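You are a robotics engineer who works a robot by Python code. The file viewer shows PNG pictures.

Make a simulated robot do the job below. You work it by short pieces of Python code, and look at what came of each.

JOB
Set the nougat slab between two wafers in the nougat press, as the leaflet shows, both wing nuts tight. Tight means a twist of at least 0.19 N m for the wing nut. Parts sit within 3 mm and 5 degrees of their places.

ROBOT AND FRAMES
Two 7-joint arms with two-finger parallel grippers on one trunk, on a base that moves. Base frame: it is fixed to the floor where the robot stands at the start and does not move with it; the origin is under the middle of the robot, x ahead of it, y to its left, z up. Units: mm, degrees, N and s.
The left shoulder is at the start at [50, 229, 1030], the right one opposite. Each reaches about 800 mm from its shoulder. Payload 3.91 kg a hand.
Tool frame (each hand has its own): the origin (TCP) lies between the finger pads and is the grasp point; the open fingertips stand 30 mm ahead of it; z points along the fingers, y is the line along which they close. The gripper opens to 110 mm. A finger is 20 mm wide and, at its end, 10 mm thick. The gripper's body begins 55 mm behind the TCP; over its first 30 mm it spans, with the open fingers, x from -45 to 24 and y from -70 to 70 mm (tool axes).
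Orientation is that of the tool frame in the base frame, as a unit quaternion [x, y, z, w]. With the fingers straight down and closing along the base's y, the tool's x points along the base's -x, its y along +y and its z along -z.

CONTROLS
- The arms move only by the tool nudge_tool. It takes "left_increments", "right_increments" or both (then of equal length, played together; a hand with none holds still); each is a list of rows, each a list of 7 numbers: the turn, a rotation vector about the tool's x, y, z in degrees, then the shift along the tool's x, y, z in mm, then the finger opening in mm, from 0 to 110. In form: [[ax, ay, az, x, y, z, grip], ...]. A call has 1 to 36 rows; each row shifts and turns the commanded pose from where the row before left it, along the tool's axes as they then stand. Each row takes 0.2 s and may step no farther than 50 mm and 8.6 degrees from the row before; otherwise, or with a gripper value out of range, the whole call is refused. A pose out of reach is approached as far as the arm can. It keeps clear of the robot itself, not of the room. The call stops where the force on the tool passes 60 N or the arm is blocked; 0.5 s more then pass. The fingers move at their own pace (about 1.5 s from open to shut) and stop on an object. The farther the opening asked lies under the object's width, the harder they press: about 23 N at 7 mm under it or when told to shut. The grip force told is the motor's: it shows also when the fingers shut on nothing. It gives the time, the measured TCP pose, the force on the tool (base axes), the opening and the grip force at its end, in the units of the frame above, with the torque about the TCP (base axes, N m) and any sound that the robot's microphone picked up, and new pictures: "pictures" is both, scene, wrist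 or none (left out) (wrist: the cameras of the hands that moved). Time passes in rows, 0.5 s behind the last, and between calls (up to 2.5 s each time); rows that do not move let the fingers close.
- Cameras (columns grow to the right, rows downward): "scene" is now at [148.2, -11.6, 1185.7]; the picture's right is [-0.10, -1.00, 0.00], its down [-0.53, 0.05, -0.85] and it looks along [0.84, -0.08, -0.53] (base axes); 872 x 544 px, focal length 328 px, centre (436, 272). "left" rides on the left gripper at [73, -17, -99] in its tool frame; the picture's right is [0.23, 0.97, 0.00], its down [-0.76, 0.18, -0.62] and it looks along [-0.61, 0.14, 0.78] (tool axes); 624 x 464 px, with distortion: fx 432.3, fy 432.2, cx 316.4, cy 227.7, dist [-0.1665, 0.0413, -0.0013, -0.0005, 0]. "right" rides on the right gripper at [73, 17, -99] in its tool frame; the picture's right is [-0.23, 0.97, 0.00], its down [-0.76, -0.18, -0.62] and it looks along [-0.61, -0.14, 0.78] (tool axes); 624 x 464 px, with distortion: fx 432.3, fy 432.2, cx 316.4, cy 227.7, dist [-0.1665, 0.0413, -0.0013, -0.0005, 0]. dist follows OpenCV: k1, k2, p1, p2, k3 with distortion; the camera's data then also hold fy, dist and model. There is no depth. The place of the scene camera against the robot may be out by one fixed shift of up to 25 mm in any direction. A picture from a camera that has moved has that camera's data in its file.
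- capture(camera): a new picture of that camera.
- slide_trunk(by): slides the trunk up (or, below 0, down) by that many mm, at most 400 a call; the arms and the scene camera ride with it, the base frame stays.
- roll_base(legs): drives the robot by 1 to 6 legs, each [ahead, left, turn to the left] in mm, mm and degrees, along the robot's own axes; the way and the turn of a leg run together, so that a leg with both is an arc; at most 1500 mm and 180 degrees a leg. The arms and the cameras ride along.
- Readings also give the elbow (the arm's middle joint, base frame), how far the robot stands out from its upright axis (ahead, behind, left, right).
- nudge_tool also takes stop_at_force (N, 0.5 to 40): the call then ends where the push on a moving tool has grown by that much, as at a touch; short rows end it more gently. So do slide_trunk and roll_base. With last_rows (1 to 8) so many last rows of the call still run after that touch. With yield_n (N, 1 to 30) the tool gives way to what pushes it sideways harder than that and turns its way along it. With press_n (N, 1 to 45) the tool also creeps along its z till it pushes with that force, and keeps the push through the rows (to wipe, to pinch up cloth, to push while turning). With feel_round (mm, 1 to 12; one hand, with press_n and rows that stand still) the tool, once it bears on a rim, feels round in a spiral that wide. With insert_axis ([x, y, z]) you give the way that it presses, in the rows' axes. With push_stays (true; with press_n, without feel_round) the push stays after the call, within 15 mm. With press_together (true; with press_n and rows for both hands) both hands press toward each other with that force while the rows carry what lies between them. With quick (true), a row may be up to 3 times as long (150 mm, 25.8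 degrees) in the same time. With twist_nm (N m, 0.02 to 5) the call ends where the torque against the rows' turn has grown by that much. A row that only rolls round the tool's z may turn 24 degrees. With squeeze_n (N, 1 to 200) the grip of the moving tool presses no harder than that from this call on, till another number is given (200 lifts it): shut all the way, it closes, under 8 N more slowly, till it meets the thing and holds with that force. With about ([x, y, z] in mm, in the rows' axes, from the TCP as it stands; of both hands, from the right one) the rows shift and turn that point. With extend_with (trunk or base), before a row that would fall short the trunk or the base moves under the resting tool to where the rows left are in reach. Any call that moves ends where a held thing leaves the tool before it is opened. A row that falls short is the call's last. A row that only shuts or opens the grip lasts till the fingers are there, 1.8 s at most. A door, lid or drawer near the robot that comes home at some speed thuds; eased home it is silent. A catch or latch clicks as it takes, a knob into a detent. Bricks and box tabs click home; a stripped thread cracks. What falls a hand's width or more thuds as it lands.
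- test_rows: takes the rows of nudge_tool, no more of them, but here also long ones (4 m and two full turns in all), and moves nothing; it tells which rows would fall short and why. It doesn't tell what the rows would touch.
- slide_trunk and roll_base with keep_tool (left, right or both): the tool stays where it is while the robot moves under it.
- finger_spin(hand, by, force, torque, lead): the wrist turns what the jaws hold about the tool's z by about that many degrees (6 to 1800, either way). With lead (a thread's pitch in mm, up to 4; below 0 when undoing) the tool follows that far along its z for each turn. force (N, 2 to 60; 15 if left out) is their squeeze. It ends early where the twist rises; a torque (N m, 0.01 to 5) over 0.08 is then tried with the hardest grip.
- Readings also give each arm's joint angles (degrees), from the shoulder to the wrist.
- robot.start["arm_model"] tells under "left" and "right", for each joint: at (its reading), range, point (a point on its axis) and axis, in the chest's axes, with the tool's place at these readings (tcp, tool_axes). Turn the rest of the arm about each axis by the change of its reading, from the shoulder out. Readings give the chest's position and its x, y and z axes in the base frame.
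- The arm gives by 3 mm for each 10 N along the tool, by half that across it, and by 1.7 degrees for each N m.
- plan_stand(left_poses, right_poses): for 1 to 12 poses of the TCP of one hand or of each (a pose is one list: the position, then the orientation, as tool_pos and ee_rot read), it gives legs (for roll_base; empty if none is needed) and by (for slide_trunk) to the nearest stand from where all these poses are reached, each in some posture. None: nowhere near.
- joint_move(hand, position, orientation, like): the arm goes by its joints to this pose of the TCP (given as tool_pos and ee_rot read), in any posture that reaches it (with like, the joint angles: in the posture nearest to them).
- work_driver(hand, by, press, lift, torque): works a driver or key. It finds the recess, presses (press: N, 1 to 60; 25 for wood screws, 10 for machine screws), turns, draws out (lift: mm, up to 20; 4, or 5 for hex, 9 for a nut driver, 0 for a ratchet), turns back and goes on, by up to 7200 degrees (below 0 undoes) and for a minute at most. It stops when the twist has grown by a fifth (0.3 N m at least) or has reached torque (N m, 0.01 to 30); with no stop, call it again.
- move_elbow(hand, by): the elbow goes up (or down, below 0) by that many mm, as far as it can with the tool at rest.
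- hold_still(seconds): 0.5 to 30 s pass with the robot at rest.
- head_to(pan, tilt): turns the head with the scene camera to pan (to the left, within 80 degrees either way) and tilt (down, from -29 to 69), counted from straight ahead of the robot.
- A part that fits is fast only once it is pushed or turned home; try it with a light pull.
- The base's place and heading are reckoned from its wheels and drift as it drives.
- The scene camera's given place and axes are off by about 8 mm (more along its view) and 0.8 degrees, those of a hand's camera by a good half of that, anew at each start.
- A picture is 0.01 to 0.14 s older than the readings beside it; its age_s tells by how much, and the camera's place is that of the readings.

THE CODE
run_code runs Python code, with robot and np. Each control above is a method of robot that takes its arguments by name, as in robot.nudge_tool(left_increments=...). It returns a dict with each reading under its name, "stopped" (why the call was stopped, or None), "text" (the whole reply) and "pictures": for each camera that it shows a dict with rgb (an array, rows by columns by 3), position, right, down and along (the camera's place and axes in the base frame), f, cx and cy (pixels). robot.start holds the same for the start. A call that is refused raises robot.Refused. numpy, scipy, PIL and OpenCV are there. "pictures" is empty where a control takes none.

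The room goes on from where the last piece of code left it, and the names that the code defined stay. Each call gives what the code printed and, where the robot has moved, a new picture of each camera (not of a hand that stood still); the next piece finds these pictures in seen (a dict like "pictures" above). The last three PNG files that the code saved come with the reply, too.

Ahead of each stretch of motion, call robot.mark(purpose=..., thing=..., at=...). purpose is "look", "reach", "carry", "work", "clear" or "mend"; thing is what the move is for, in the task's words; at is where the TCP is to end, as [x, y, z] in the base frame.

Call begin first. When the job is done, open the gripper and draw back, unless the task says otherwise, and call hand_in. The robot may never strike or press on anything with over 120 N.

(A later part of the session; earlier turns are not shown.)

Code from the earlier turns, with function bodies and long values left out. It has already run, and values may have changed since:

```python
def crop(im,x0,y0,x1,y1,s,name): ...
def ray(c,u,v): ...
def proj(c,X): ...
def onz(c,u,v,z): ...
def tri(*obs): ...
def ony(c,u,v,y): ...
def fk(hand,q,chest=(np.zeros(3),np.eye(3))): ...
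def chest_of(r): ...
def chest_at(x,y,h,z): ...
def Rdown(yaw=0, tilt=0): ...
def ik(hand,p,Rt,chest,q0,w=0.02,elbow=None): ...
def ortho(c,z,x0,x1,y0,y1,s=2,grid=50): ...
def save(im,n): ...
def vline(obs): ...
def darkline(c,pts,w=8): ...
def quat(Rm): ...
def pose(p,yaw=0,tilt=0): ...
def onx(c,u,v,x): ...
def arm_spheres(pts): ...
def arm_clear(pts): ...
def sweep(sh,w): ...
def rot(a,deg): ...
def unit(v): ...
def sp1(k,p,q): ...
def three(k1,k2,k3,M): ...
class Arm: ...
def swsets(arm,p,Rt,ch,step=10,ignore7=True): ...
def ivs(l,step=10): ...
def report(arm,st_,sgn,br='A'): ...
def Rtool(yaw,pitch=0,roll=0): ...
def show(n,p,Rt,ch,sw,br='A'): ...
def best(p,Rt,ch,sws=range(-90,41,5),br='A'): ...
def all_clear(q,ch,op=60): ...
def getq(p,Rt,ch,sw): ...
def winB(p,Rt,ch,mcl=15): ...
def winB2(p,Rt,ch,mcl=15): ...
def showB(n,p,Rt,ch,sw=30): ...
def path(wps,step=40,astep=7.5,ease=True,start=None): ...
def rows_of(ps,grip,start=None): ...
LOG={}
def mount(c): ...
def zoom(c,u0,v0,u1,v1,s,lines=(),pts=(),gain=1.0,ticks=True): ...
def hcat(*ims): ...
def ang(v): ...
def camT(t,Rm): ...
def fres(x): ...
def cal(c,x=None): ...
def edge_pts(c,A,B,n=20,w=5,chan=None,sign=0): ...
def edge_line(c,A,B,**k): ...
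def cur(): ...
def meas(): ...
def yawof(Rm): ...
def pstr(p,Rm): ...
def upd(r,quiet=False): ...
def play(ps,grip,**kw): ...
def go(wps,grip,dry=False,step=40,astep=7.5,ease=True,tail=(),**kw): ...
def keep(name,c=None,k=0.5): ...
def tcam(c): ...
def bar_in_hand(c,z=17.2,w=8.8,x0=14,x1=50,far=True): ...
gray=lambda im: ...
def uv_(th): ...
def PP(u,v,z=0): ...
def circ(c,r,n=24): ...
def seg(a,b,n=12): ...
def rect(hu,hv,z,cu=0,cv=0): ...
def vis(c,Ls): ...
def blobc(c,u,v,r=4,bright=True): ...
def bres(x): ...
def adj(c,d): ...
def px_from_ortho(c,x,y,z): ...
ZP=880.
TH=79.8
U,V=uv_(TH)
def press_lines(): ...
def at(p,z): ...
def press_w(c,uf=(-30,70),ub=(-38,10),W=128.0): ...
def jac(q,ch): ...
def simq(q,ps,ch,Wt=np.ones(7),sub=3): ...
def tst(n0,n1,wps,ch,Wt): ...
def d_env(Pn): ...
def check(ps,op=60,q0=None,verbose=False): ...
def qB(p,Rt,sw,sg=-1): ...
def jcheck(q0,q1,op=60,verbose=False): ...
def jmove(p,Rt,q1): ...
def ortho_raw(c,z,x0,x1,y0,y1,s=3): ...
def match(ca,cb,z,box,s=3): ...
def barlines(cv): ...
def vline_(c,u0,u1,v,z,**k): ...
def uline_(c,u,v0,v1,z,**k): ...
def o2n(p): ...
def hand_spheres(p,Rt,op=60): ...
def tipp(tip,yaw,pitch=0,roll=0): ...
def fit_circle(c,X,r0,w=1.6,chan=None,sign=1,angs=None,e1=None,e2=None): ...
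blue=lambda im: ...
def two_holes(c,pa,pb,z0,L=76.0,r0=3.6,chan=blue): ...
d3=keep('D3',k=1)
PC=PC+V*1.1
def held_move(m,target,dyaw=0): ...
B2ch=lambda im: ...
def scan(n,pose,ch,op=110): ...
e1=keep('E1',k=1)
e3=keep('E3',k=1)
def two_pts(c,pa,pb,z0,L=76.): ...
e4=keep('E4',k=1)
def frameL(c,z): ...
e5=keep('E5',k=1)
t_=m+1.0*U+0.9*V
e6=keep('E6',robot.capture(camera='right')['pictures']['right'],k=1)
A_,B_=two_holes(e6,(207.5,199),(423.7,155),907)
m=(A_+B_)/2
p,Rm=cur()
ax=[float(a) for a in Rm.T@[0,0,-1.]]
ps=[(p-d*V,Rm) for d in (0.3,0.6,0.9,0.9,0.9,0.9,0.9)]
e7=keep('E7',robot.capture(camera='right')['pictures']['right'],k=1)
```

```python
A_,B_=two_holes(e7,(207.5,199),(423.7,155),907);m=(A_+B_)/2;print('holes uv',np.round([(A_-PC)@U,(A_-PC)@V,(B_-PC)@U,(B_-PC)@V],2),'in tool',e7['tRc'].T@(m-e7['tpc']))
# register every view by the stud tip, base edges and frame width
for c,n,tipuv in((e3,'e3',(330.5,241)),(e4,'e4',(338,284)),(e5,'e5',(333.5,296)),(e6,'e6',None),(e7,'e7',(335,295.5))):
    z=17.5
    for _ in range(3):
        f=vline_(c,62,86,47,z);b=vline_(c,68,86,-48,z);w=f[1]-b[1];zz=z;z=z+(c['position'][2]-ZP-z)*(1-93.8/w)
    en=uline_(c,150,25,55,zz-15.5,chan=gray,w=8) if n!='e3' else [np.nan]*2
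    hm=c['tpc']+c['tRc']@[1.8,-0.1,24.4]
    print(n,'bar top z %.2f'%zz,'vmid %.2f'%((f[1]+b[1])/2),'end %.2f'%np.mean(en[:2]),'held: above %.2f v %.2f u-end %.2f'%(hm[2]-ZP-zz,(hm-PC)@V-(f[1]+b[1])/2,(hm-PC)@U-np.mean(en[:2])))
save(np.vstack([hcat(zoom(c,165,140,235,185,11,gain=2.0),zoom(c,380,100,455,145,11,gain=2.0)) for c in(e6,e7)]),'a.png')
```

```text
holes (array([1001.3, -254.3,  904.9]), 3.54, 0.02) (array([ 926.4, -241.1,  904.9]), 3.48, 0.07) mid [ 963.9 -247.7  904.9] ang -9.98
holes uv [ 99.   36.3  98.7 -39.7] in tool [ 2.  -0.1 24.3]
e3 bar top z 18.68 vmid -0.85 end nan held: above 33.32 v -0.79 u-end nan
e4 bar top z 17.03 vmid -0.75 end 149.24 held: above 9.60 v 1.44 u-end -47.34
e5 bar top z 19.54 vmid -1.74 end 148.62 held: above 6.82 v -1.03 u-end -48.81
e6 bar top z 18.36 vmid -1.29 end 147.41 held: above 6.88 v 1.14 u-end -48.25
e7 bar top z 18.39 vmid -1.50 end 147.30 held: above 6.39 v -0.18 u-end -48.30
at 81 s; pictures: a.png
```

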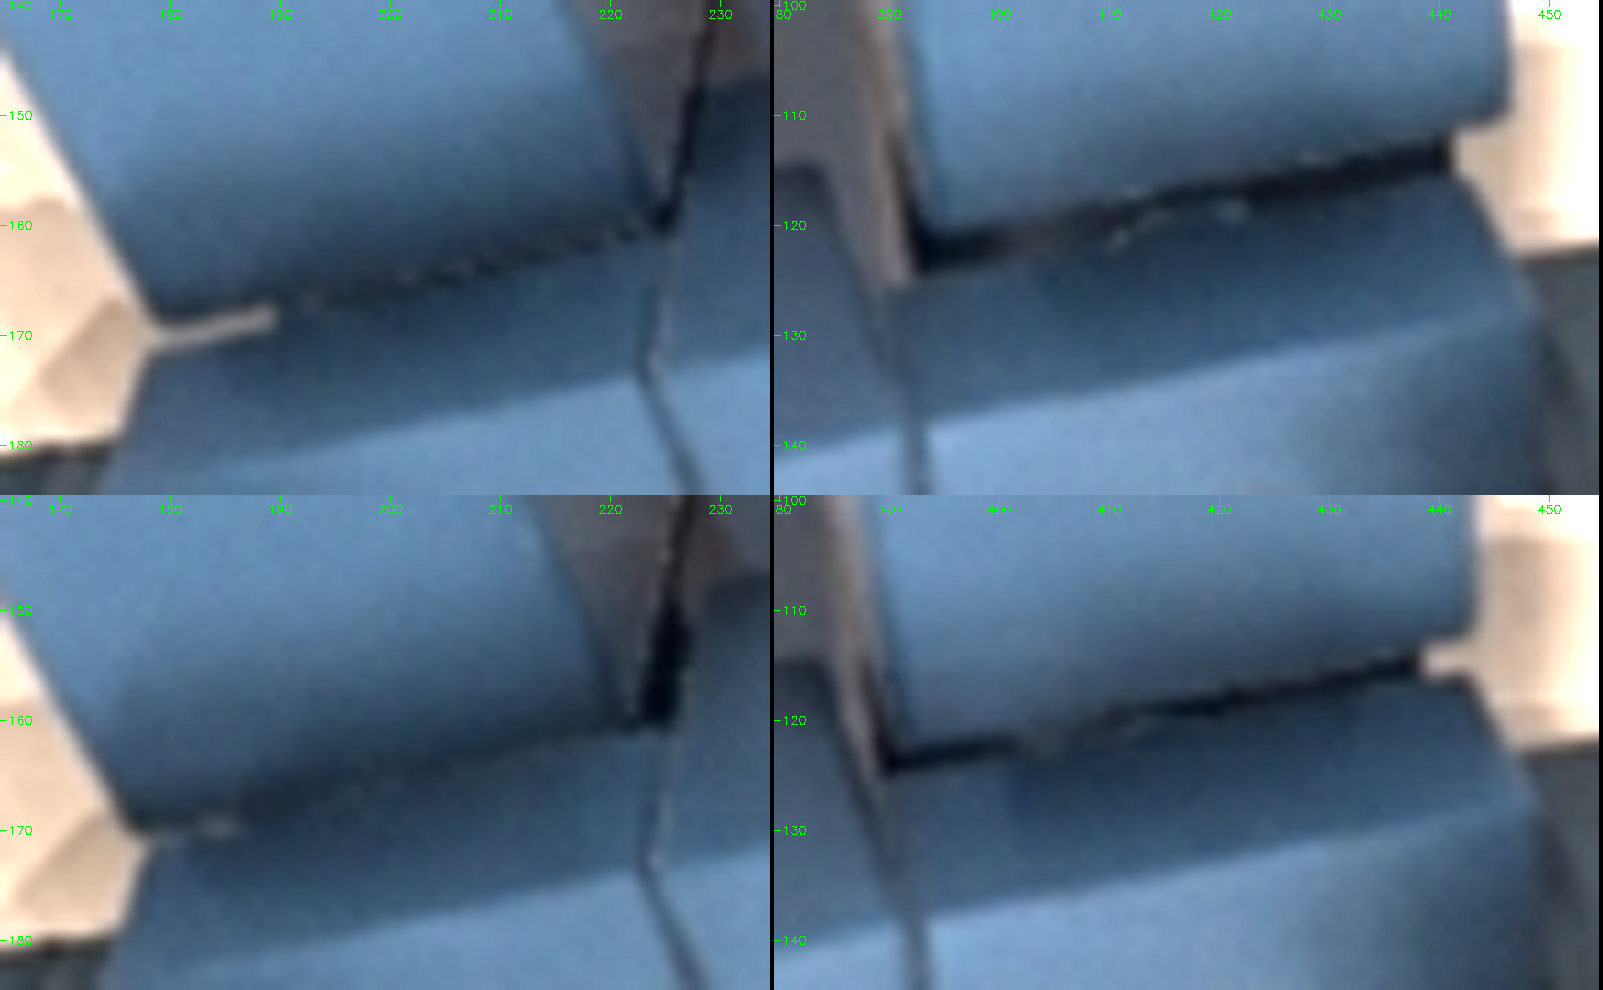

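```python
p,Rm=cur()
ps=[(p-d*U,Rm) for d in (0.4,0.8,1.1,1.3,1.3,1.3,1.3,1.3)]
r=play(ps,0,press_n=4,insert_axis=ax)
e8=keep('E8',robot.capture(camera='right')['pictures']['right'],k=1)
save(zoom(e8,100,50,560,330,3,gain=1.5),'b.png')
```

```text
t 82.3 | meas [ 962.  -248.2  929.4] yaw 79.71 tilt [0.51, -7.94] F [0.3, 1.6, 5.5] T [0.0, -0.17, 0.01] open 92.9 gf 23.3
  q [-40. 136. -62. 104.  54.  33.  40.] el [847.9, -163.3, 1377.5] sw -19 cl [254. 140. 100. 213.] chz 1222.2
   right joints allow a turn about the tool's z of: [140.0, -300.0]
E8 settled [ 963.4 -248.6  929.6] yaw 79.79 tilt [0.54, -7.81] | cmd [ 962.  -248.2  929.4] yaw 79.71 tilt [0.51, -7.94]
at 82 s; pictures: scene, b.png
```

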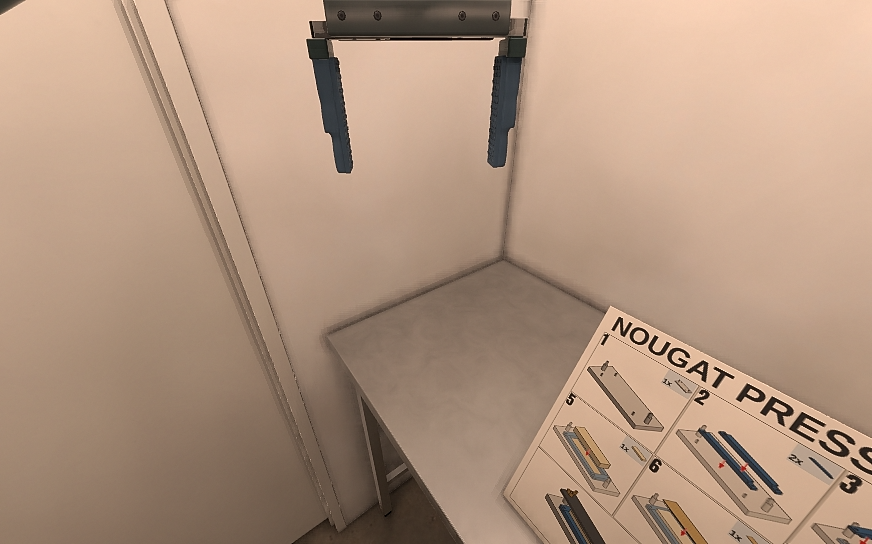

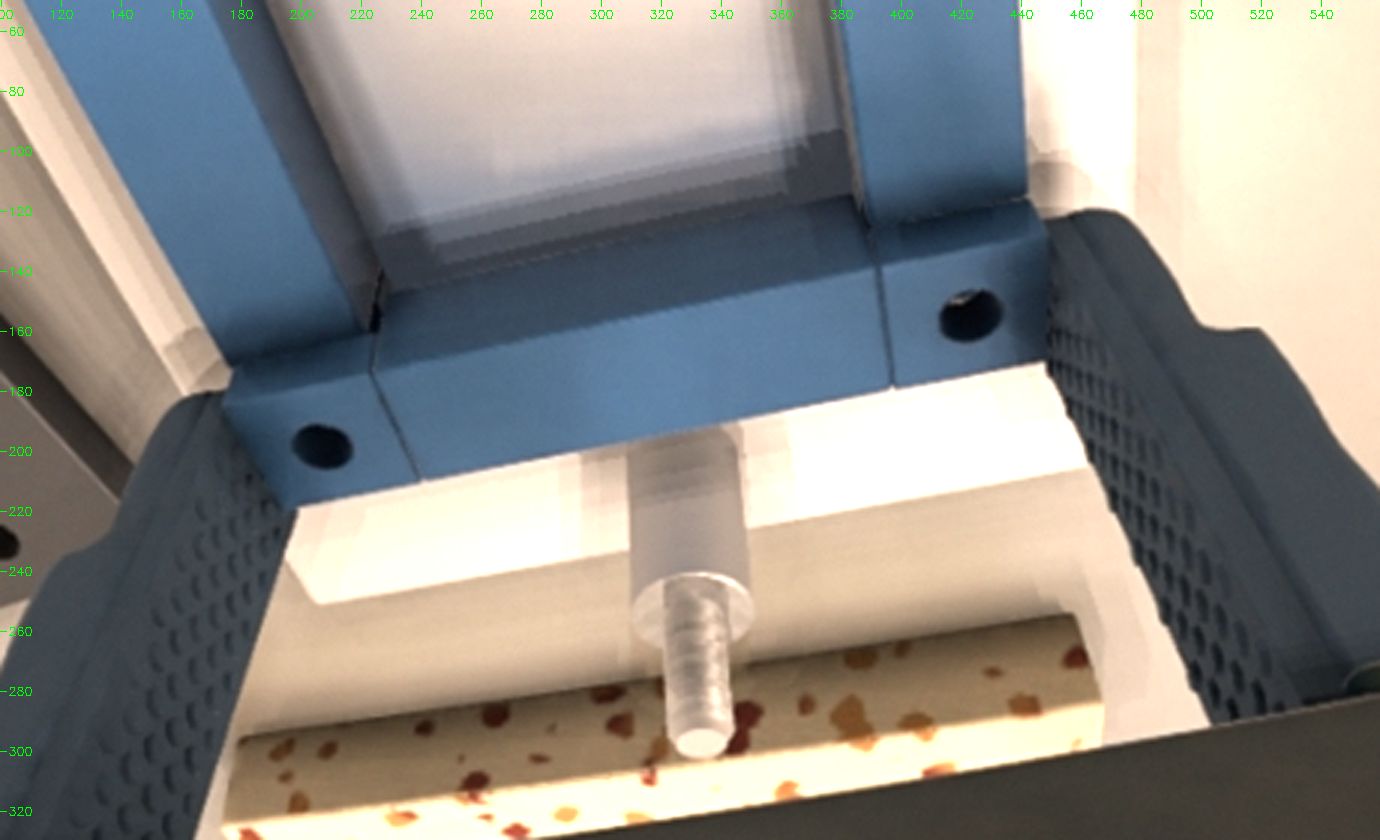

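```python
p,Rm=cur()
r=play([(p+[0,0,1.0],Rm),(p+[0,0,1.0],Rm)],[0,101])
e9=keep('E9',robot.capture(camera='right')['pictures']['right'],k=1)
save(zoom(e9,100,50,560,330,3,gain=1.5),'b.png')
```

```text
t 83.0 | meas [ 961.9 -248.1  930.1] yaw 79.68 tilt [0.15, -7.34] F [0.0, -0.2, 0.8] T [0.0, 0.0, -0.01] open 101.0 gf 0.0
  q [-41. 136. -61. 104.  54.  33.  41.] el [846.6, -158.3, 1373.5] sw -19 cl [255. 139. 101. 212.] chz 1222.2
   right joints allow a turn about the tool's z of: [140.0, -300.0]
E9 settled [ 962.8 -248.4  928.7] yaw 79.68 tilt [0.15, -7.37] | cmd [ 963.4 -248.6  930.6] yaw 79.79 tilt [0.54, -7.81]
at 83 s; pictures: scene, right, b.png
```

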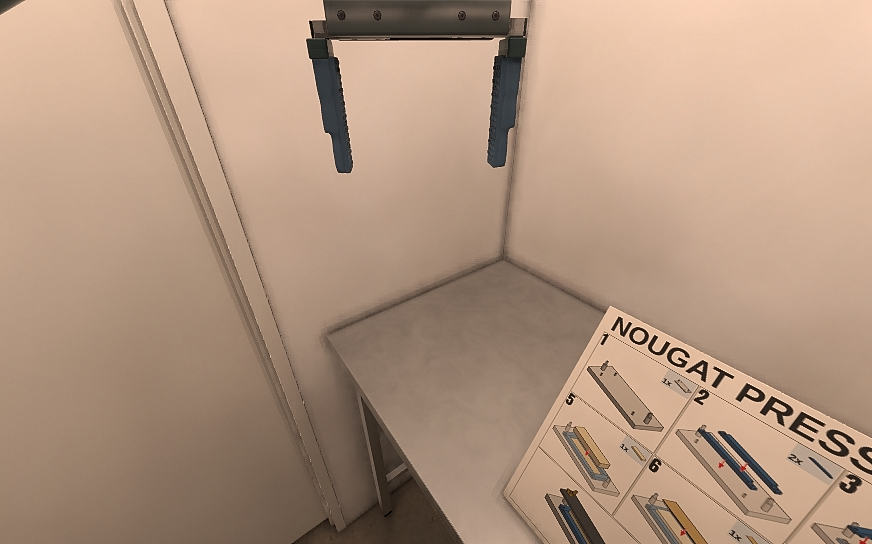

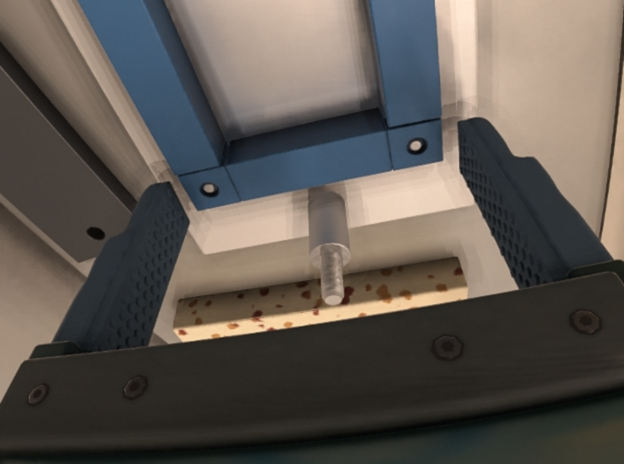

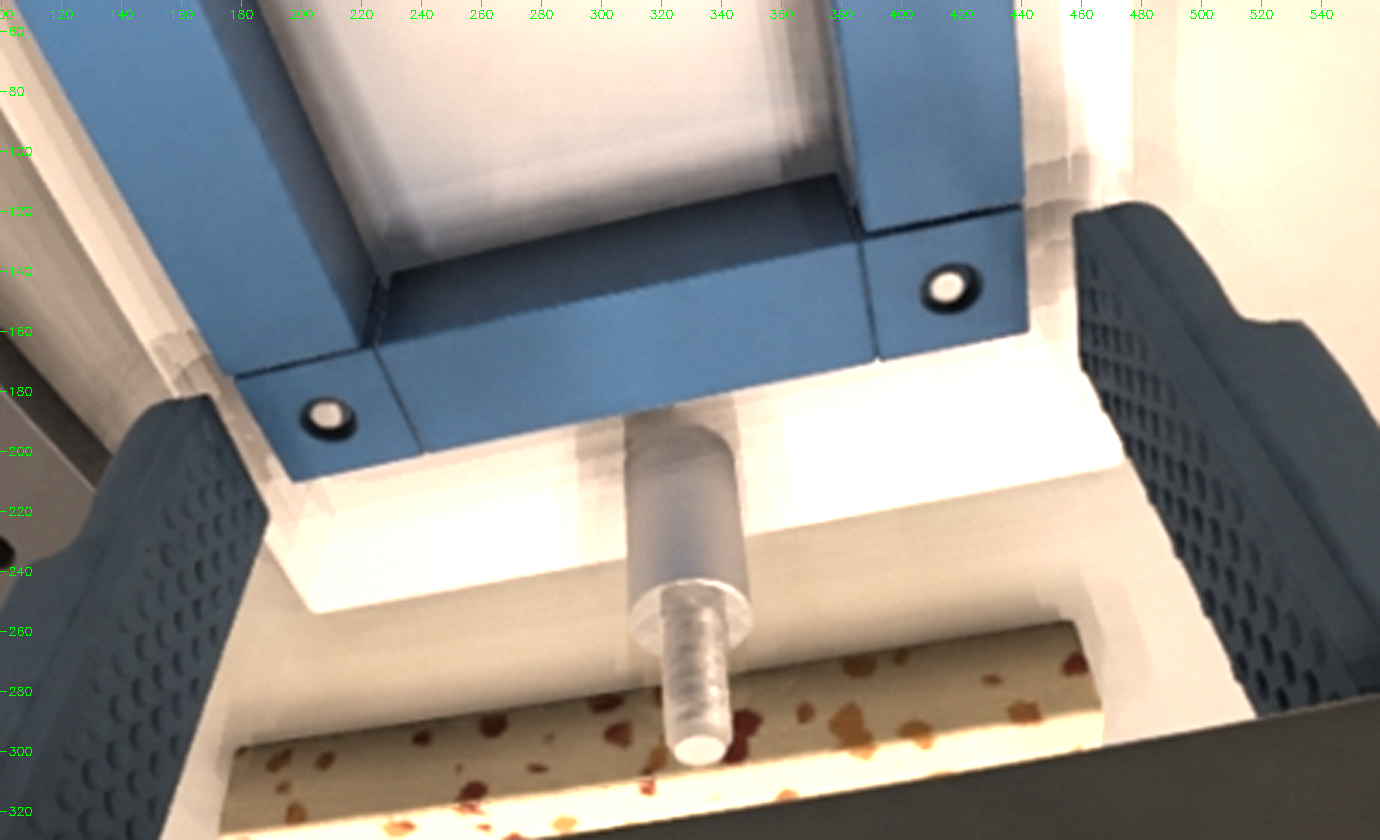

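```python
a,b=two_pts(e9,(208.5,187.6),(415.3,145.3),897);pm=(a+b)/2;print('pins',pm,(pm-PC)@U,(pm-PC)@V)
A_,B_=two_holes(e9,(208.8,189.3),(416.7,145.7),898)
def height_on(c,u,v,xy):
    o,d=ray(c,u,v);t=((np.array(xy)[:2]-o[:2])@d[:2])/(d[:2]@d[:2]);X=o+t*d;return X[2],np.linalg.norm(X[:2]-np.array(xy)[:2])
zb=pm[2]-14.5
ft=onz(e9,326.5,189.8,zb);print('post near foot',(ft-pm)@U,(ft-pm)@V)
for du in(32,33,34):
    c_=pm+du*U;print(du,'shoulder',height_on(e9,330,256,c_),'tip',height_on(e9,332.2,299.5,c_))
print('tri tip',tri((e3,330.4,241.2),(e9,332.2,299.5)),'tri right tip',tri((d3,341,259),(cal(LOG['D8']),348,199)))
z1=height_on(e9,330,256,pm+33*U)[0];z2=height_on(e9,332.2,299.5,pm+33*U)[0]
print('post d',np.linalg.norm(onz(e9,309.5,259,z1)-onz(e9,350.5,253,z1)),'stud d',np.linalg.norm(onz(e9,321,294,z2-2)-onz(e9,343,291,z2-2)),'tip d',np.linalg.norm(onz(e9,323.5,300.5,z2)-onz(e9,341,298,z2)))
print('base end',uline_(e9,149,15,55,zb-ZP,chan=gray,w=8),'w',vline_(e9,60,85,-64,zb-ZP,chan=gray,w=8),vline_(e9,70,85,64,zb-ZP,chan=gray,w=8))
d8=cal(LOG['D8'])
save(np.vstack([ortho(d8,876,620,840,-580,-330,s=4,grid=20),ortho(e1,876,620,840,-580,-330,s=4,grid=20)]),'a.png')
```

```text
pins [ 964.5 -246.3  896.6] 100.34734662248226 -1.2750432359027588
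holes (array([1001.7, -252.8,  897.5]), 3.58, 0.06) (array([ 926.8, -239.8,  897.5]), 3.6, 0.04) mid [ 964.2 -246.3  897.5] ang -9.81
post near foot 24.508534848360547 -1.9368921830076624
32 shoulder (np.float64(911.649828986376), np.float64(0.31458207431024215)) tip (np.float64(931.6866833194488), np.float64(0.09467030624219555))
33 shoulder (np.float64(910.8076636891936), np.float64(0.1508424370063934)) tip (np.float64(931.0024931008011), np.float64(0.07080068745620302))
34 shoulder (np.float64(909.9654983920112), np.float64(0.012897200297581544)) tip (np.float64(930.3183028821535), np.float64(0.2362716811547278))
tri tip (array([ 973.2, -205.7,  925.1]), [0.1, 0.1]) tri right tip (array([ 922. , -481.6,  919.3]), [0.8, 0.8])
post d 15.965136216604138 stud d 7.874529093892196 tip d 6.26358615932787
base end [149.6, 149.7, -10.05, 0.02] w [-64.59, -64.81, 80.31, 0.09] [62.86, 62.89, 79.69, 0.02]
at 83 s; pictures: a.png
```

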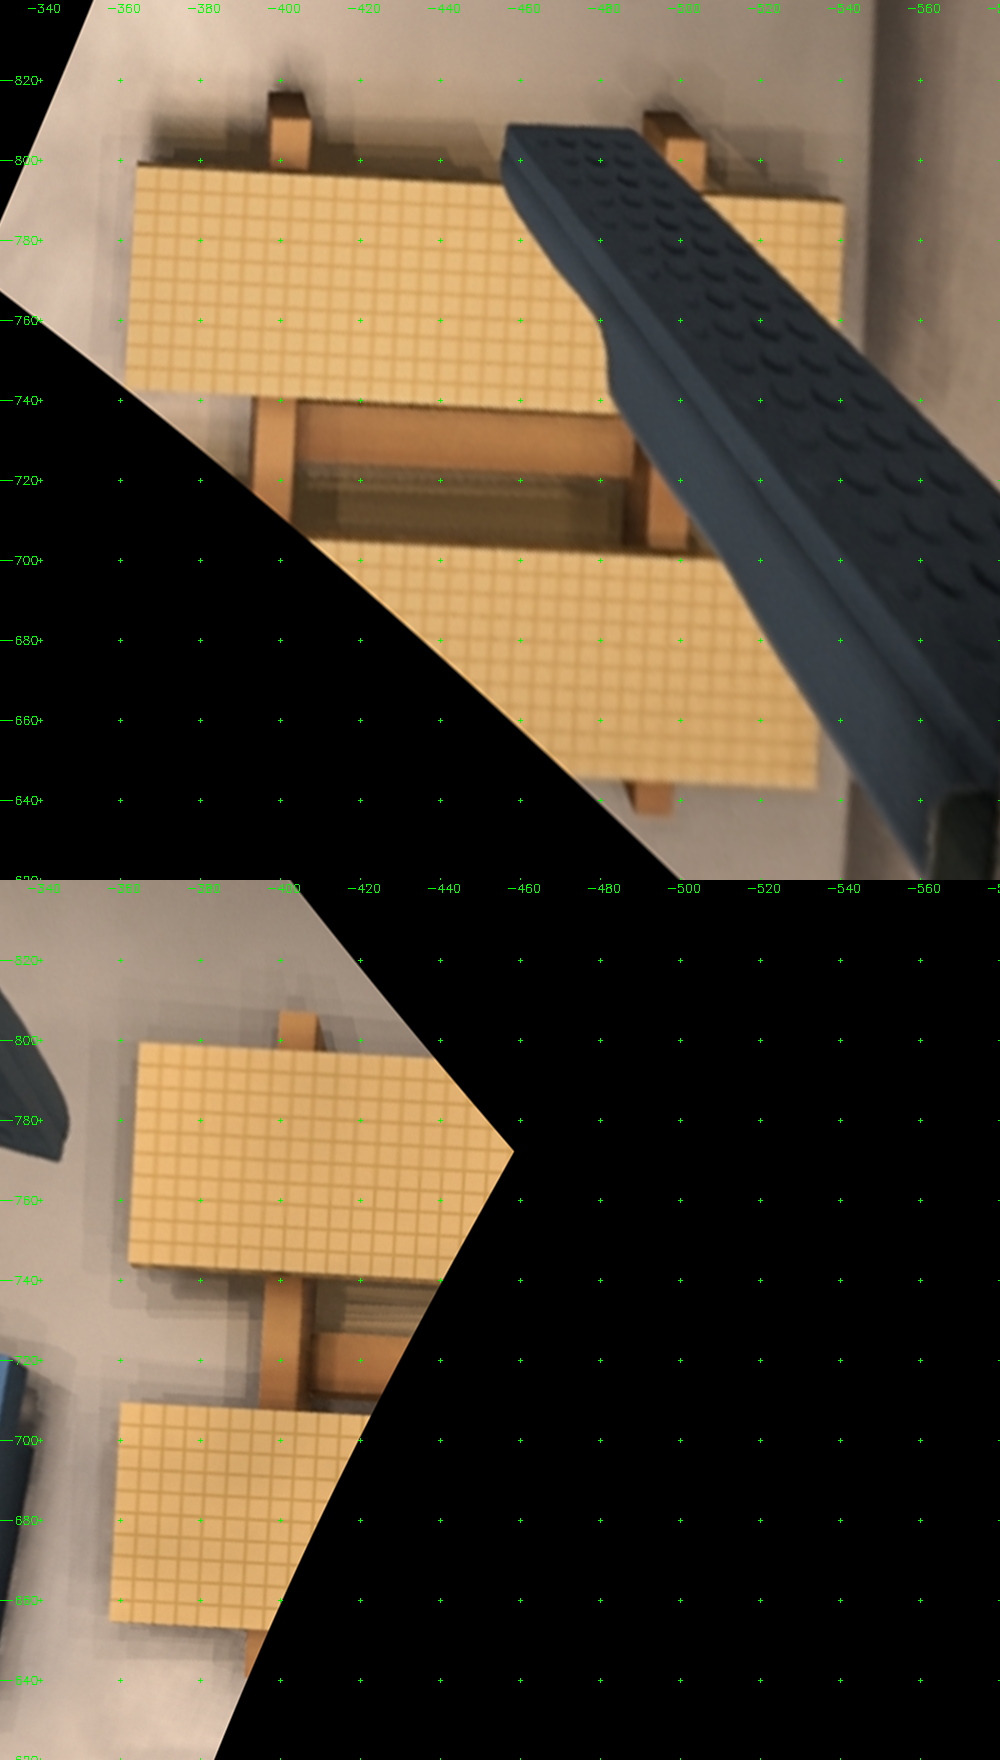

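```python
w2c=np.array([767,-451.5,876]);w1c=np.array([677.5,-447,876])
p,Rm=cur()
up=(p+[-3,-12,70],Rtool(75,-5))
qa=check(path([(p+[0,0,20],Rm),up]),100)[-1]
hv=tipp(at(w2c,935)+[2,35,0],-93,-10);gp=tipp(at(w2c,871.5),-93,-10)
for sw in(-35,-25):
    q1=qB(*hv,sw,-1);jcheck(qa,q1,80,verbose=sw==-35)
    q2=check(path([tipp(at(w2c,895),-93,-10),gp],start=hv),70,q0=q1)[-1]
    q3=check(path([tipp(at(w2c,895),-93,-10),tipp((850,-385,945),-97,-10),tipp(PP(0,0,45),-100.2,-10),tipp(PP(0,0,21),-100.2,-10)],start=gp),55,q0=q2)[-1]
```

```text
rows 4 hand [210. 112. 113.] arm [251. 137. 105.] margins [ 25.   0.  77.  37. 111.  72. 124.] end q [-39. 147. -70. 107.  52.  43.  48.] sw -27 maxstep 4.0
[ 960. -260.  999.] 75 [210. 117. 115. 111.]
[ 927. -314.  995.] 91 [170. 147.  95. 104.]
[ 900. -361.  998.] 109 [141. 167.  83. 102.]
[ 880. -402. 1004.] 129 [124. 187.  88. 103.]
[ 865. -433. 1009.] 149 [ 87. 181.  78. 103.]
[ 855. -455. 1011.] 168 [ 60. 179.  69. 101.]
[ 846. -466. 1008.] -174 [ 49. 187.  62.  98.]
[ 835. -466. 1000.] -154 [ 53. 206.  57.  93.]
[ 820. -457.  988.] -134 [ 72. 237.  54.  87.]
[ 799. -438.  975.] -112 [ 96. 247.  53.  81.]
[ 769. -411.  965.] -93 [122. 246.  42.  77.]
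joint path clear [ 49. 117.  42.  77.] dev 98 lowest 964 tilt 35 q1 [-29. 133. -97. 129. -91. -26. -30.]
rows 4 hand [ 87. 308.  54.] arm [107. 230.  55.] margins [ 38.  17.  47.  17.  73.  88. 129.] end q [-25. 119. -98. 120. -79. -24. -43.] sw -35 maxstep 6.0
rows 10 hand [ 87. 127.  65.] arm [107. 139.  54.] margins [  5.   4.  48.  20.  45.  75. 133.] end q [ -61.  140.  -66.  101. -118.  -37.   36.] sw -43 maxstep 13.0
joint path clear [ 52. 117.  42.  77.] dev 91 lowest 964 tilt 32 q1 [ -16.  135. -102.  129.  -97.  -16.  -29.]
rows 4 hand [ 87. 308.  54.] arm [107. 254.  67.] margins [ 51.  15.  39.  17.  68.  98. 124.] end q [  -8.  121. -108.  120.  -79.  -15.  -48.] sw -25 maxstep 9.0
rows 10 hand [ 87. 127.  65.] arm [107. 139.  56.] margins [  8.   5.  38.  20.  41.  78. 130.] end q [ -58.  139.  -66.  101. -122.  -35.   38.] sw -40 maxstep 15.0
at 83 s; pictures: none, as the robot has not moved
```

```python
up=(p+[-3,-25,62],Rtool(80,-7))
q1=qB(*hv,-22,-1)
robot.mark(purpose='clear',thing='second short bar',at=[float(a) for a in up[0]])
ps=path([(p+[0,0,20],Rm),up],step=30);qa=check(ps,100)[-1];jcheck(qa,q1,72)
r=go([(p+[0,0,20],Rm),up],[101,95]+[72]*(len(ps)-2),step=30)
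if r and not r['stopped']:
    LOG['E10']=dict(robot.capture(camera='right')['pictures']['right']);save(LOG['E10']['rgb'],'a.png')
    robot.mark(purpose='reach',thing='wafer',at=[float(a) for a in hv[0]])
    r=jmove(*hv,q1)
```

```text
rows 5 hand [191. 112. 119.] arm [231. 137. 104.] margins [ 25.   4.  75.  39. 111.  72. 129.] end q [-37. 143. -72. 105.  50.  43.  42.] sw -25 maxstep 4.0
joint path clear [ 55. 119.  42.  77.] dev 86 lowest 964 tilt 30 q1 [ -12.  135. -103.  129. -100.  -14.  -27.]
rows 5 hand [191. 111. 119.] arm [231. 137. 104.] margins [ 25.   4.  75.  39. 111.  72. 129.] end q [-37. 143. -72. 105.  50.  43.  42.] sw -25 maxstep 4.0
t 84.4 | meas [ 959.6 -275.9  992. ] yaw 80.10 tilt [0.27, -7.27] F [-0.1, 0.9, -0.2] T [0.02, -0.01, 0.03] open 72.6 gf 0.0
  q [-35. 143. -72. 105.  50.  42.  42.] el [823.6, -151.5, 1407.7] sw -23 cl [229. 140. 122. 275.] chz 1222.2
   right joints allow a turn about the tool's z of: [140.0, -300.0]
t 88.4 | meas [ 769.2 -411.4  964.8] yaw -93.08 tilt [0.14, -9.83] F [-0.1, 0.4, 0.8] T [-0.01, -0.01, 0.02] open 72.6 gf 0.2
  q [ -14.  135. -103.  129.  -99.  -15.  -27.] el [798.2, -248.8, 1421.4] sw -23 cl [142. 276.  60. 246.] chz 1222.2
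at 88 s; pictures: scene, right, a.png
```

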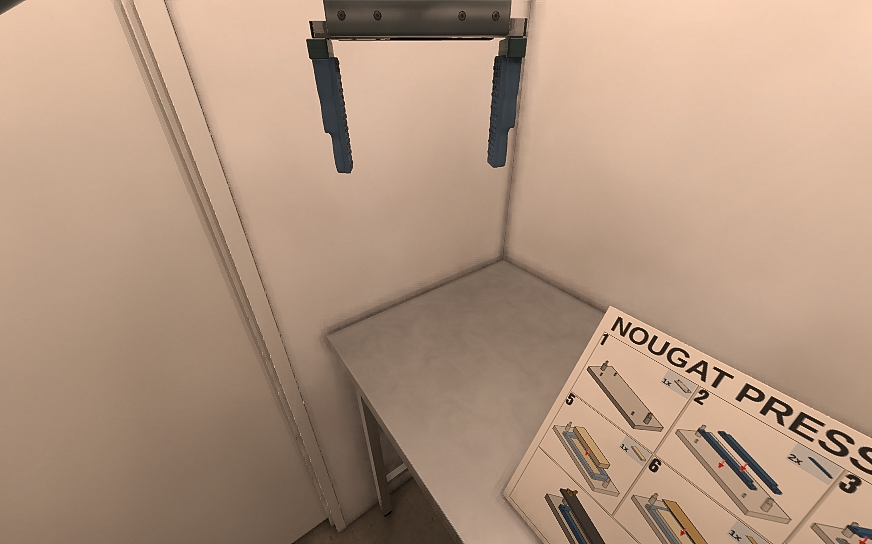

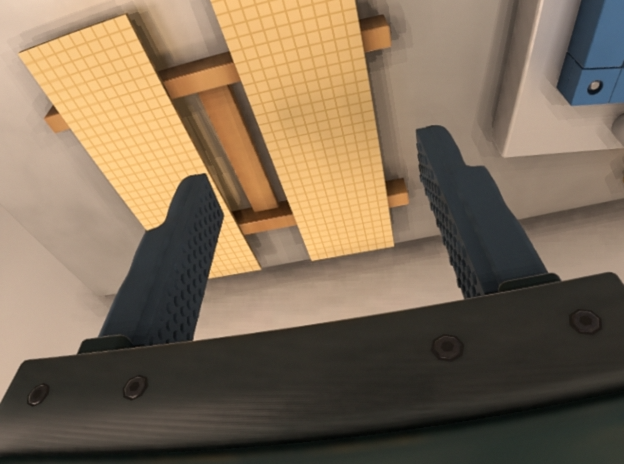

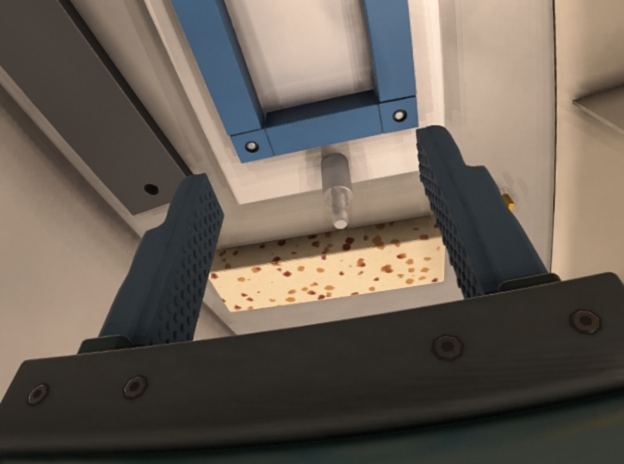

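```python
f1=keep('F1',k=1)
yel=lambda im:im[...,0]-im[...,2]+0.3*im[...,1]
def rect_fit(c,ctr,th,hl,hw,z,ur,end,chan,w=6):
    u,v=uv_(th);P_=lambda a,b:at(ctr+a*u+b*v,z)
    e=[edge_line(c,P_(ur[0],s*hw),P_(ur[1],s*hw),chan=chan,w=w,n=24) for s in(-1,1)]
    th2=(e[0][2]+e[1][2])/2;mid=(e[0][0]+e[0][1]+e[1][0]+e[1][1])/4;u2,v2=uv_(th2);wd=((e[1][0]+e[1][1]-e[0][0]-e[0][1])/2)@v2
    en=edge_line(c,P_(end*hl,-hw*0.6),P_(end*hl,hw*0.6),chan=chan,w=w);em=(en[0]+en[1])/2
    cen=mid+u2*((em-mid)@u2-end*hl)
    print('z',z,'centre',np.round(cen,2),'ang',e[0][2],e[1][2],'w %.2f'%wd,'end ang',en[2],'sd',e[0][3],e[1][3],en[3]);return cen,th2,wd
for z in(874,876,878): cen,th2,wd=rect_fit(f1,w2c,87.1,88.2,27.5,z,(-75,60),-1,yel)
print('w1 near corners',onz(f1,21,53,876),onz(f1,128,14,876),'far',onz(f1,261,270,876))
print('pin FR',onz(f1,595.5,86,897),PP(-99,-38))
save(zoom(f1,0,0,200,140,7),'a.png')
```

```text
F1 settled [ 771.  -411.8  964.8] yaw -93.03 tilt [0.1, -9.86] | cmd [ 769.3 -411.3  964.5] yaw -93.00 tilt [0.0, -10.0]
z 874 centre [ 767.6 -455.   874. ] ang 86.88 86.83 w 55.81 end ang -2.82 sd 0.03 0.03 0.0
z 876 centre [ 768.  -452.5  876. ] ang 86.85 86.81 w 55.17 end ang -2.88 sd 0.03 0.05 0.0
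z 878 centre [ 768.4 -450.   878. ] ang 86.86 86.81 w 54.51 end ang -2.86 sd 0.03 0.05 0.05
w1 near corners [ 656.8 -358.5  876. ] [ 711.4 -361.3  876. ] far [ 700.5 -538.4  876. ]
pin FR [ 892.9 -437.   897. ] [ 893.1 -436.   880. ]
at 88 s; pictures: a.png
```

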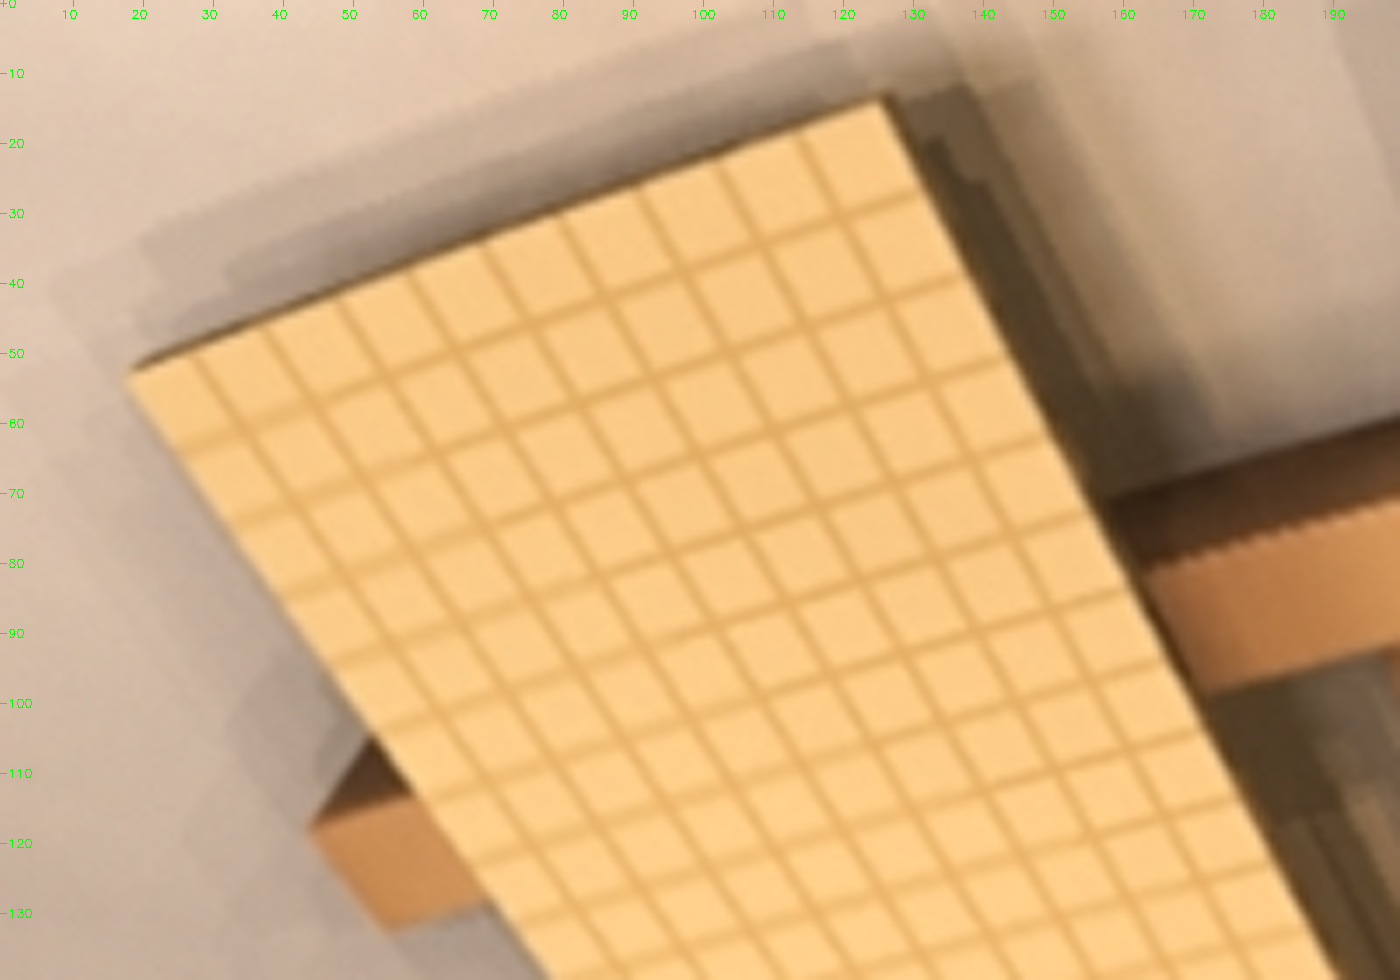

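```python
w2c=np.array([768,-452.3,876]);yw=86.83-180
gp=tipp(at(w2c,871.5),yw,-10)
robot.mark(purpose='reach',thing='wafer',at=[float(a) for a in gp[0]])
r=go([tipp(at(w2c,893)+[0,4,0],yw,-10),gp],68,step=17)
```

```text
rows 7 hand [ 86. 306.  48.] arm [107. 259.  63.] margins [ 52.  13.  38.  16.  65. 100. 124.] end q [  -5.  121. -109.  119.  -80.  -14.  -48.] sw -23 maxstep 5.0
t 90.2 | meas [ 767.2 -445.1  900.1] yaw -93.08 tilt [0.14, -9.99] F [0.0, 0.2, -0.6] T [-0.01, 0.0, 0.0] open 67.6 gf 0.0
  q [  -4.  121. -110.  120.  -79.  -13.  -50.] el [810.3, -310.2, 1366.7] sw -22 cl [108. 261.  70. 181.] chz 1220.8
   right joints allow a turn about the tool's z of: [360.0, -130.0]
at 90 s; pictures: scene, right
```

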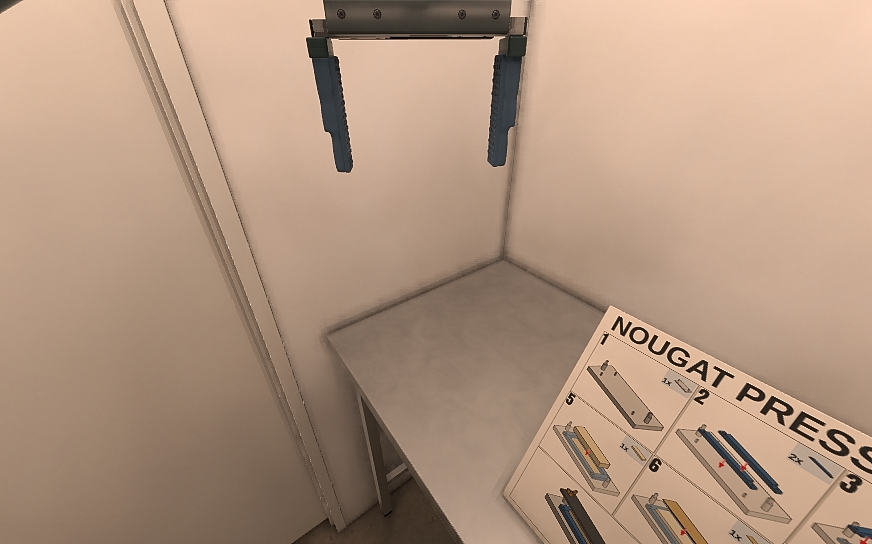

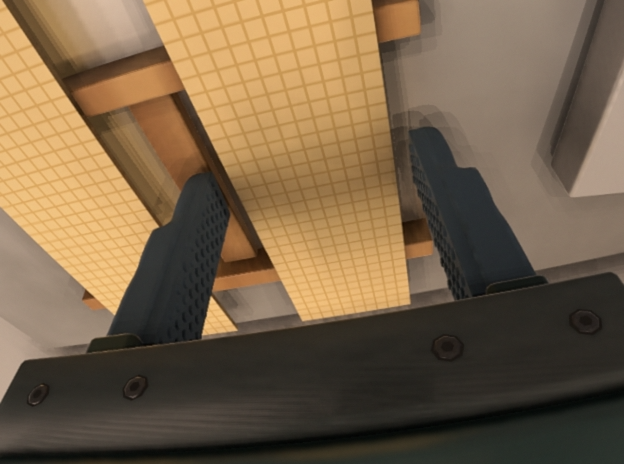

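```python
f2=keep('F2',k=1)
for z in(874,875.5,877): cen,th2,wd=rect_fit(f2,w2c,86.83,88.5,27.5,z,(-80,45),-1,yel,w=8)
print('tip',f2['tpc']+30*f2['tRc'][:,2])
```

```text
F2 settled [ 769.1 -445.5  900.4] yaw -93.03 tilt [0.12, -9.88] | cmd [ 768.3 -447.1  901. ] yaw -93.17 tilt [0.0, -10.0]
z 874 centre [ 768.7 -455.   874. ] ang 86.92 86.84 w 55.99 end ang -2.79 sd 0.05 0.02 0.03
z 875.5 centre [ 769.1 -452.5  875.5] ang 86.91 86.85 w 55.24 end ang -2.79 sd 0.05 0.03 0.04
z 877 centre [ 769.5 -449.9  877. ] ang 86.9 86.85 w 54.48 end ang -2.77 sd 0.04 0.03 0.05
tip [ 768.8 -450.6  870.8]
at 90 s; pictures: none, as the robot has not moved
```

```python
p,Rm=cur();p=p+[0.1,-1.2,0.2]
r=play([(p,Rm),(p,Rm)],[62,0],squeeze_n=3)
if 50<r['right_opening']<58:
    robot.mark(purpose='carry',thing='wafer',at=[float(a) for a in tipp(PP(0,0,45),TH-180,-10)[0]])
    r=play([(p+[0,0,3],Rm),(p+[0,0,9],Rm),(p+[1,1,17],Rm),(p+[2,2,22],Rm)],0)
```

```text
t 92.2 | meas [ 767.2 -447.6  900.4] yaw -93.26 tilt [-0.04, -9.98] F [0.1, -0.4, 0.1] T [-0.03, 0.02, -0.01] open 54.7 gf 2.7
  q [  -3.  121. -110.  120.  -79.  -13.  -50.] el [809.8, -309.4, 1367.6] sw -22 cl [106. 261.  71. 181.] chz 1220.8
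   right joints allow a turn about the tool's z of: [360.0, -130.0]
t 93.3 | meas [ 767.3 -445.6  923.8] yaw -93.26 tilt [-0.04, -9.98] F [0.6, 0.1, -0.8] T [-0.01, -0.03, 0.01] open 54.8 gf 3.4
  q [  -3.  126. -111.  122.  -91.  -12.  -39.] el [799.2, -304.7, 1387.1] sw -20 cl [108. 272.  76. 204.] chz 1220.8
   right joints allow a turn about the tool's z of: [210.0, -200.0]
at 93 s; pictures: scene, right
```

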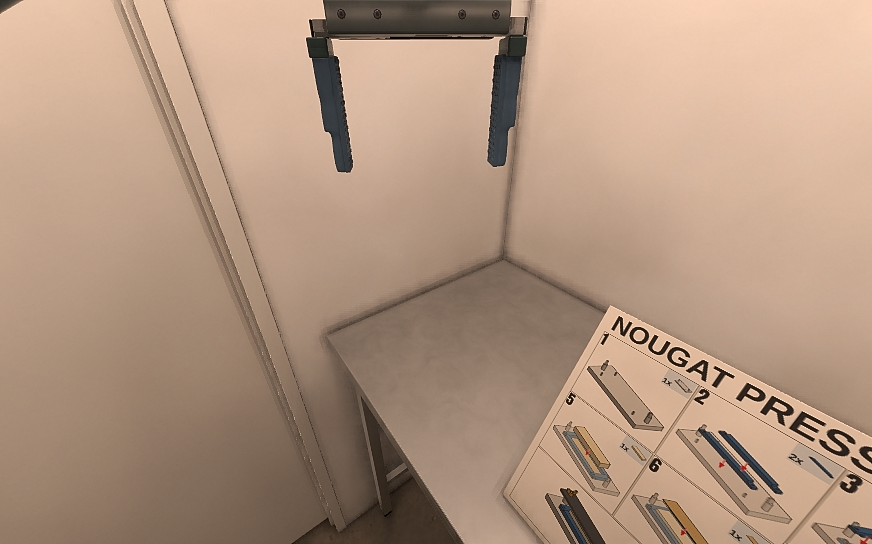

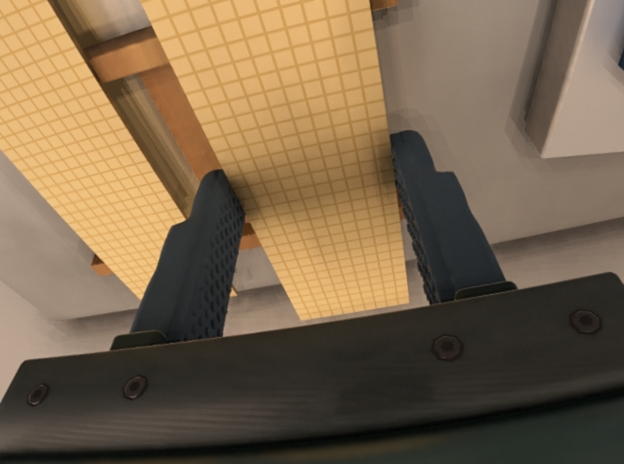

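```python
f3=keep('F3',k=1)
ztop=f3['tpc'][2]-24.7
cen,th2,wd=rect_fit(f3,at(f3['tpc']+[0,-6,0],ztop),86.8,88.5,27.5,ztop,(15,50),-1,yel,w=8)
WIN=f3['tRc'].T@(cen-f3['tpc']);print(WIN)
hv=tipp(at(PC,908),TH-180,-10)
r=go([tipp((800,-425,935),-94,-10),tipp((875,-365,948),-98,-10),tipp(at(PC,935)+[-8,0,0],TH-180,-10),hv],0,step=24)
```

```text
F3 settled [ 770.5 -445.5  923.2] yaw -93.18 tilt [-0.23, -9.94] | cmd [ 771.2 -444.7  922.6] yaw -93.03 tilt [0.12, -9.88]
z 898.47458187662 centre [ 770.2 -451.3  898.5] ang 86.89 86.73 w 55.26 end ang -2.99 sd 0.03 0.01 0.05
[-1.5 -0.1 25.3]
rows 13 hand [ 92. 127.  62.] arm [112. 139.  55.] margins [  9.   3.  38.  20.  41.  77. 134.] end q [ -57.  140.  -67.  102. -122.  -35.   38.] sw -41 maxstep 10.0
t 96.4 | meas [ 947.6 -339.1  935.7] yaw -100.11 tilt [-0.17, -10.16] F [0.3, 0.2, -0.5] T [-0.03, 0.0, -0.04] open 54.8 gf 2.4
  q [ -51.  137.  -66.  102. -131.  -30.   44.] el [854.7, -138.6, 1353.2] sw -33 cl [220. 141. 100. 216.] chz 1223.1
   right joints allow a turn about the tool's z of: [140.0, -240.0]
at 96 s; pictures: scene, right
```

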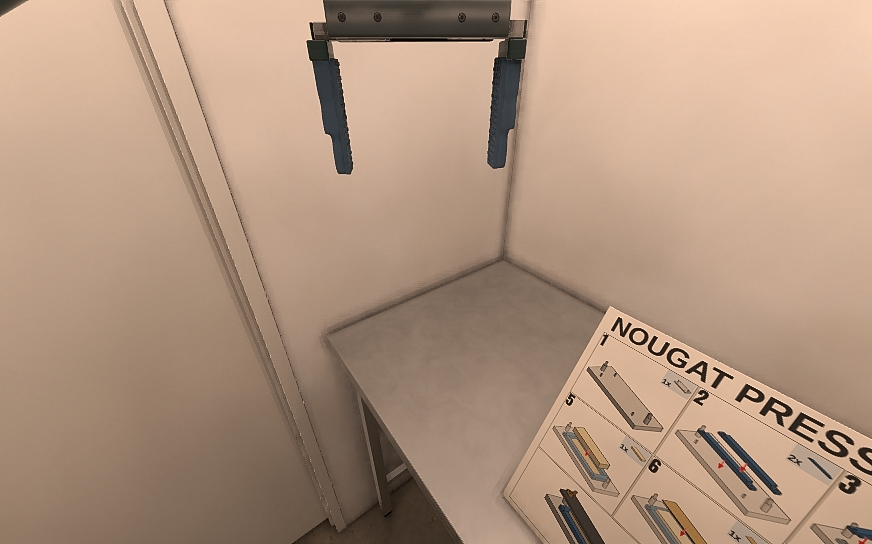

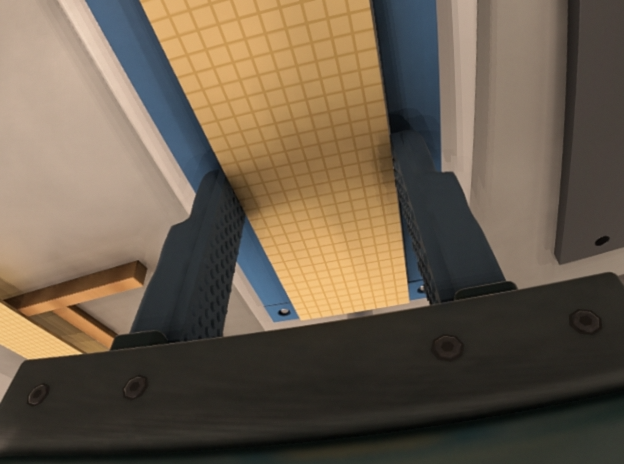

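```python
f4=keep('F4',k=1)
def held_rect(c,win,hl,hw,ur,chan,end=-1,w=8):
    m=c['tpc']+c['tRc']@win;th=yawof(c['tRc'])+(180 if end==-1 else 0)
    return rect_fit(c,m,th,hl,hw,m[2],ur,end,chan,w=w)
cen,th2,wd=held_rect(f4,WIN,88.5,27.5,(15,50),yel);print('wafer uv',(cen-PC)@U,(cen-PC)@V)
def frame_fit(c,ur=(15,50),W=94.6,z=17.5):
    for _ in range(3):
        f=vline_(c,*ur,47.3,z,w=7);b=vline_(c,*ur,-47.3,z,w=7);w=(f[0]+f[1]-b[0]-b[1])/2;zz=z;z=z+(c['position'][2]-ZP-z)*(1-W/w)
    print('frame top z %.2f vmid %.2f ang'%(zz+ZP,(f[0]+f[1]+b[0]+b[1])/4),f[2],b[2]);return zz+ZP,(f[0]+f[1]+b[0]+b[1])/4
zf,vm=frame_fit(f4)
save(hcat(zoom(f4,255,285,325,330,11,gain=1.3),zoom(f4,390,265,450,310,11,gain=1.3)),'a.png')
```

```text
F4 settled [ 948.2 -339.9  934.6] yaw -100.07 tilt [-0.08, -10.14] | cmd [ 948.9 -340.2  937.5] yaw -100.20 tilt [-0.0, -10.0]
z 909.9492835880056 centre [ 947.1 -346.4  910. ] ang 79.81 80.17 w 55.45 end ang -9.79 sd 0.02 0.02 0.07
wafer uv -1.2314791106612328 -0.6743210113103105
frame top z 897.93 vmid -1.04 ang 79.52 79.81
at 96 s; pictures: a.png
```

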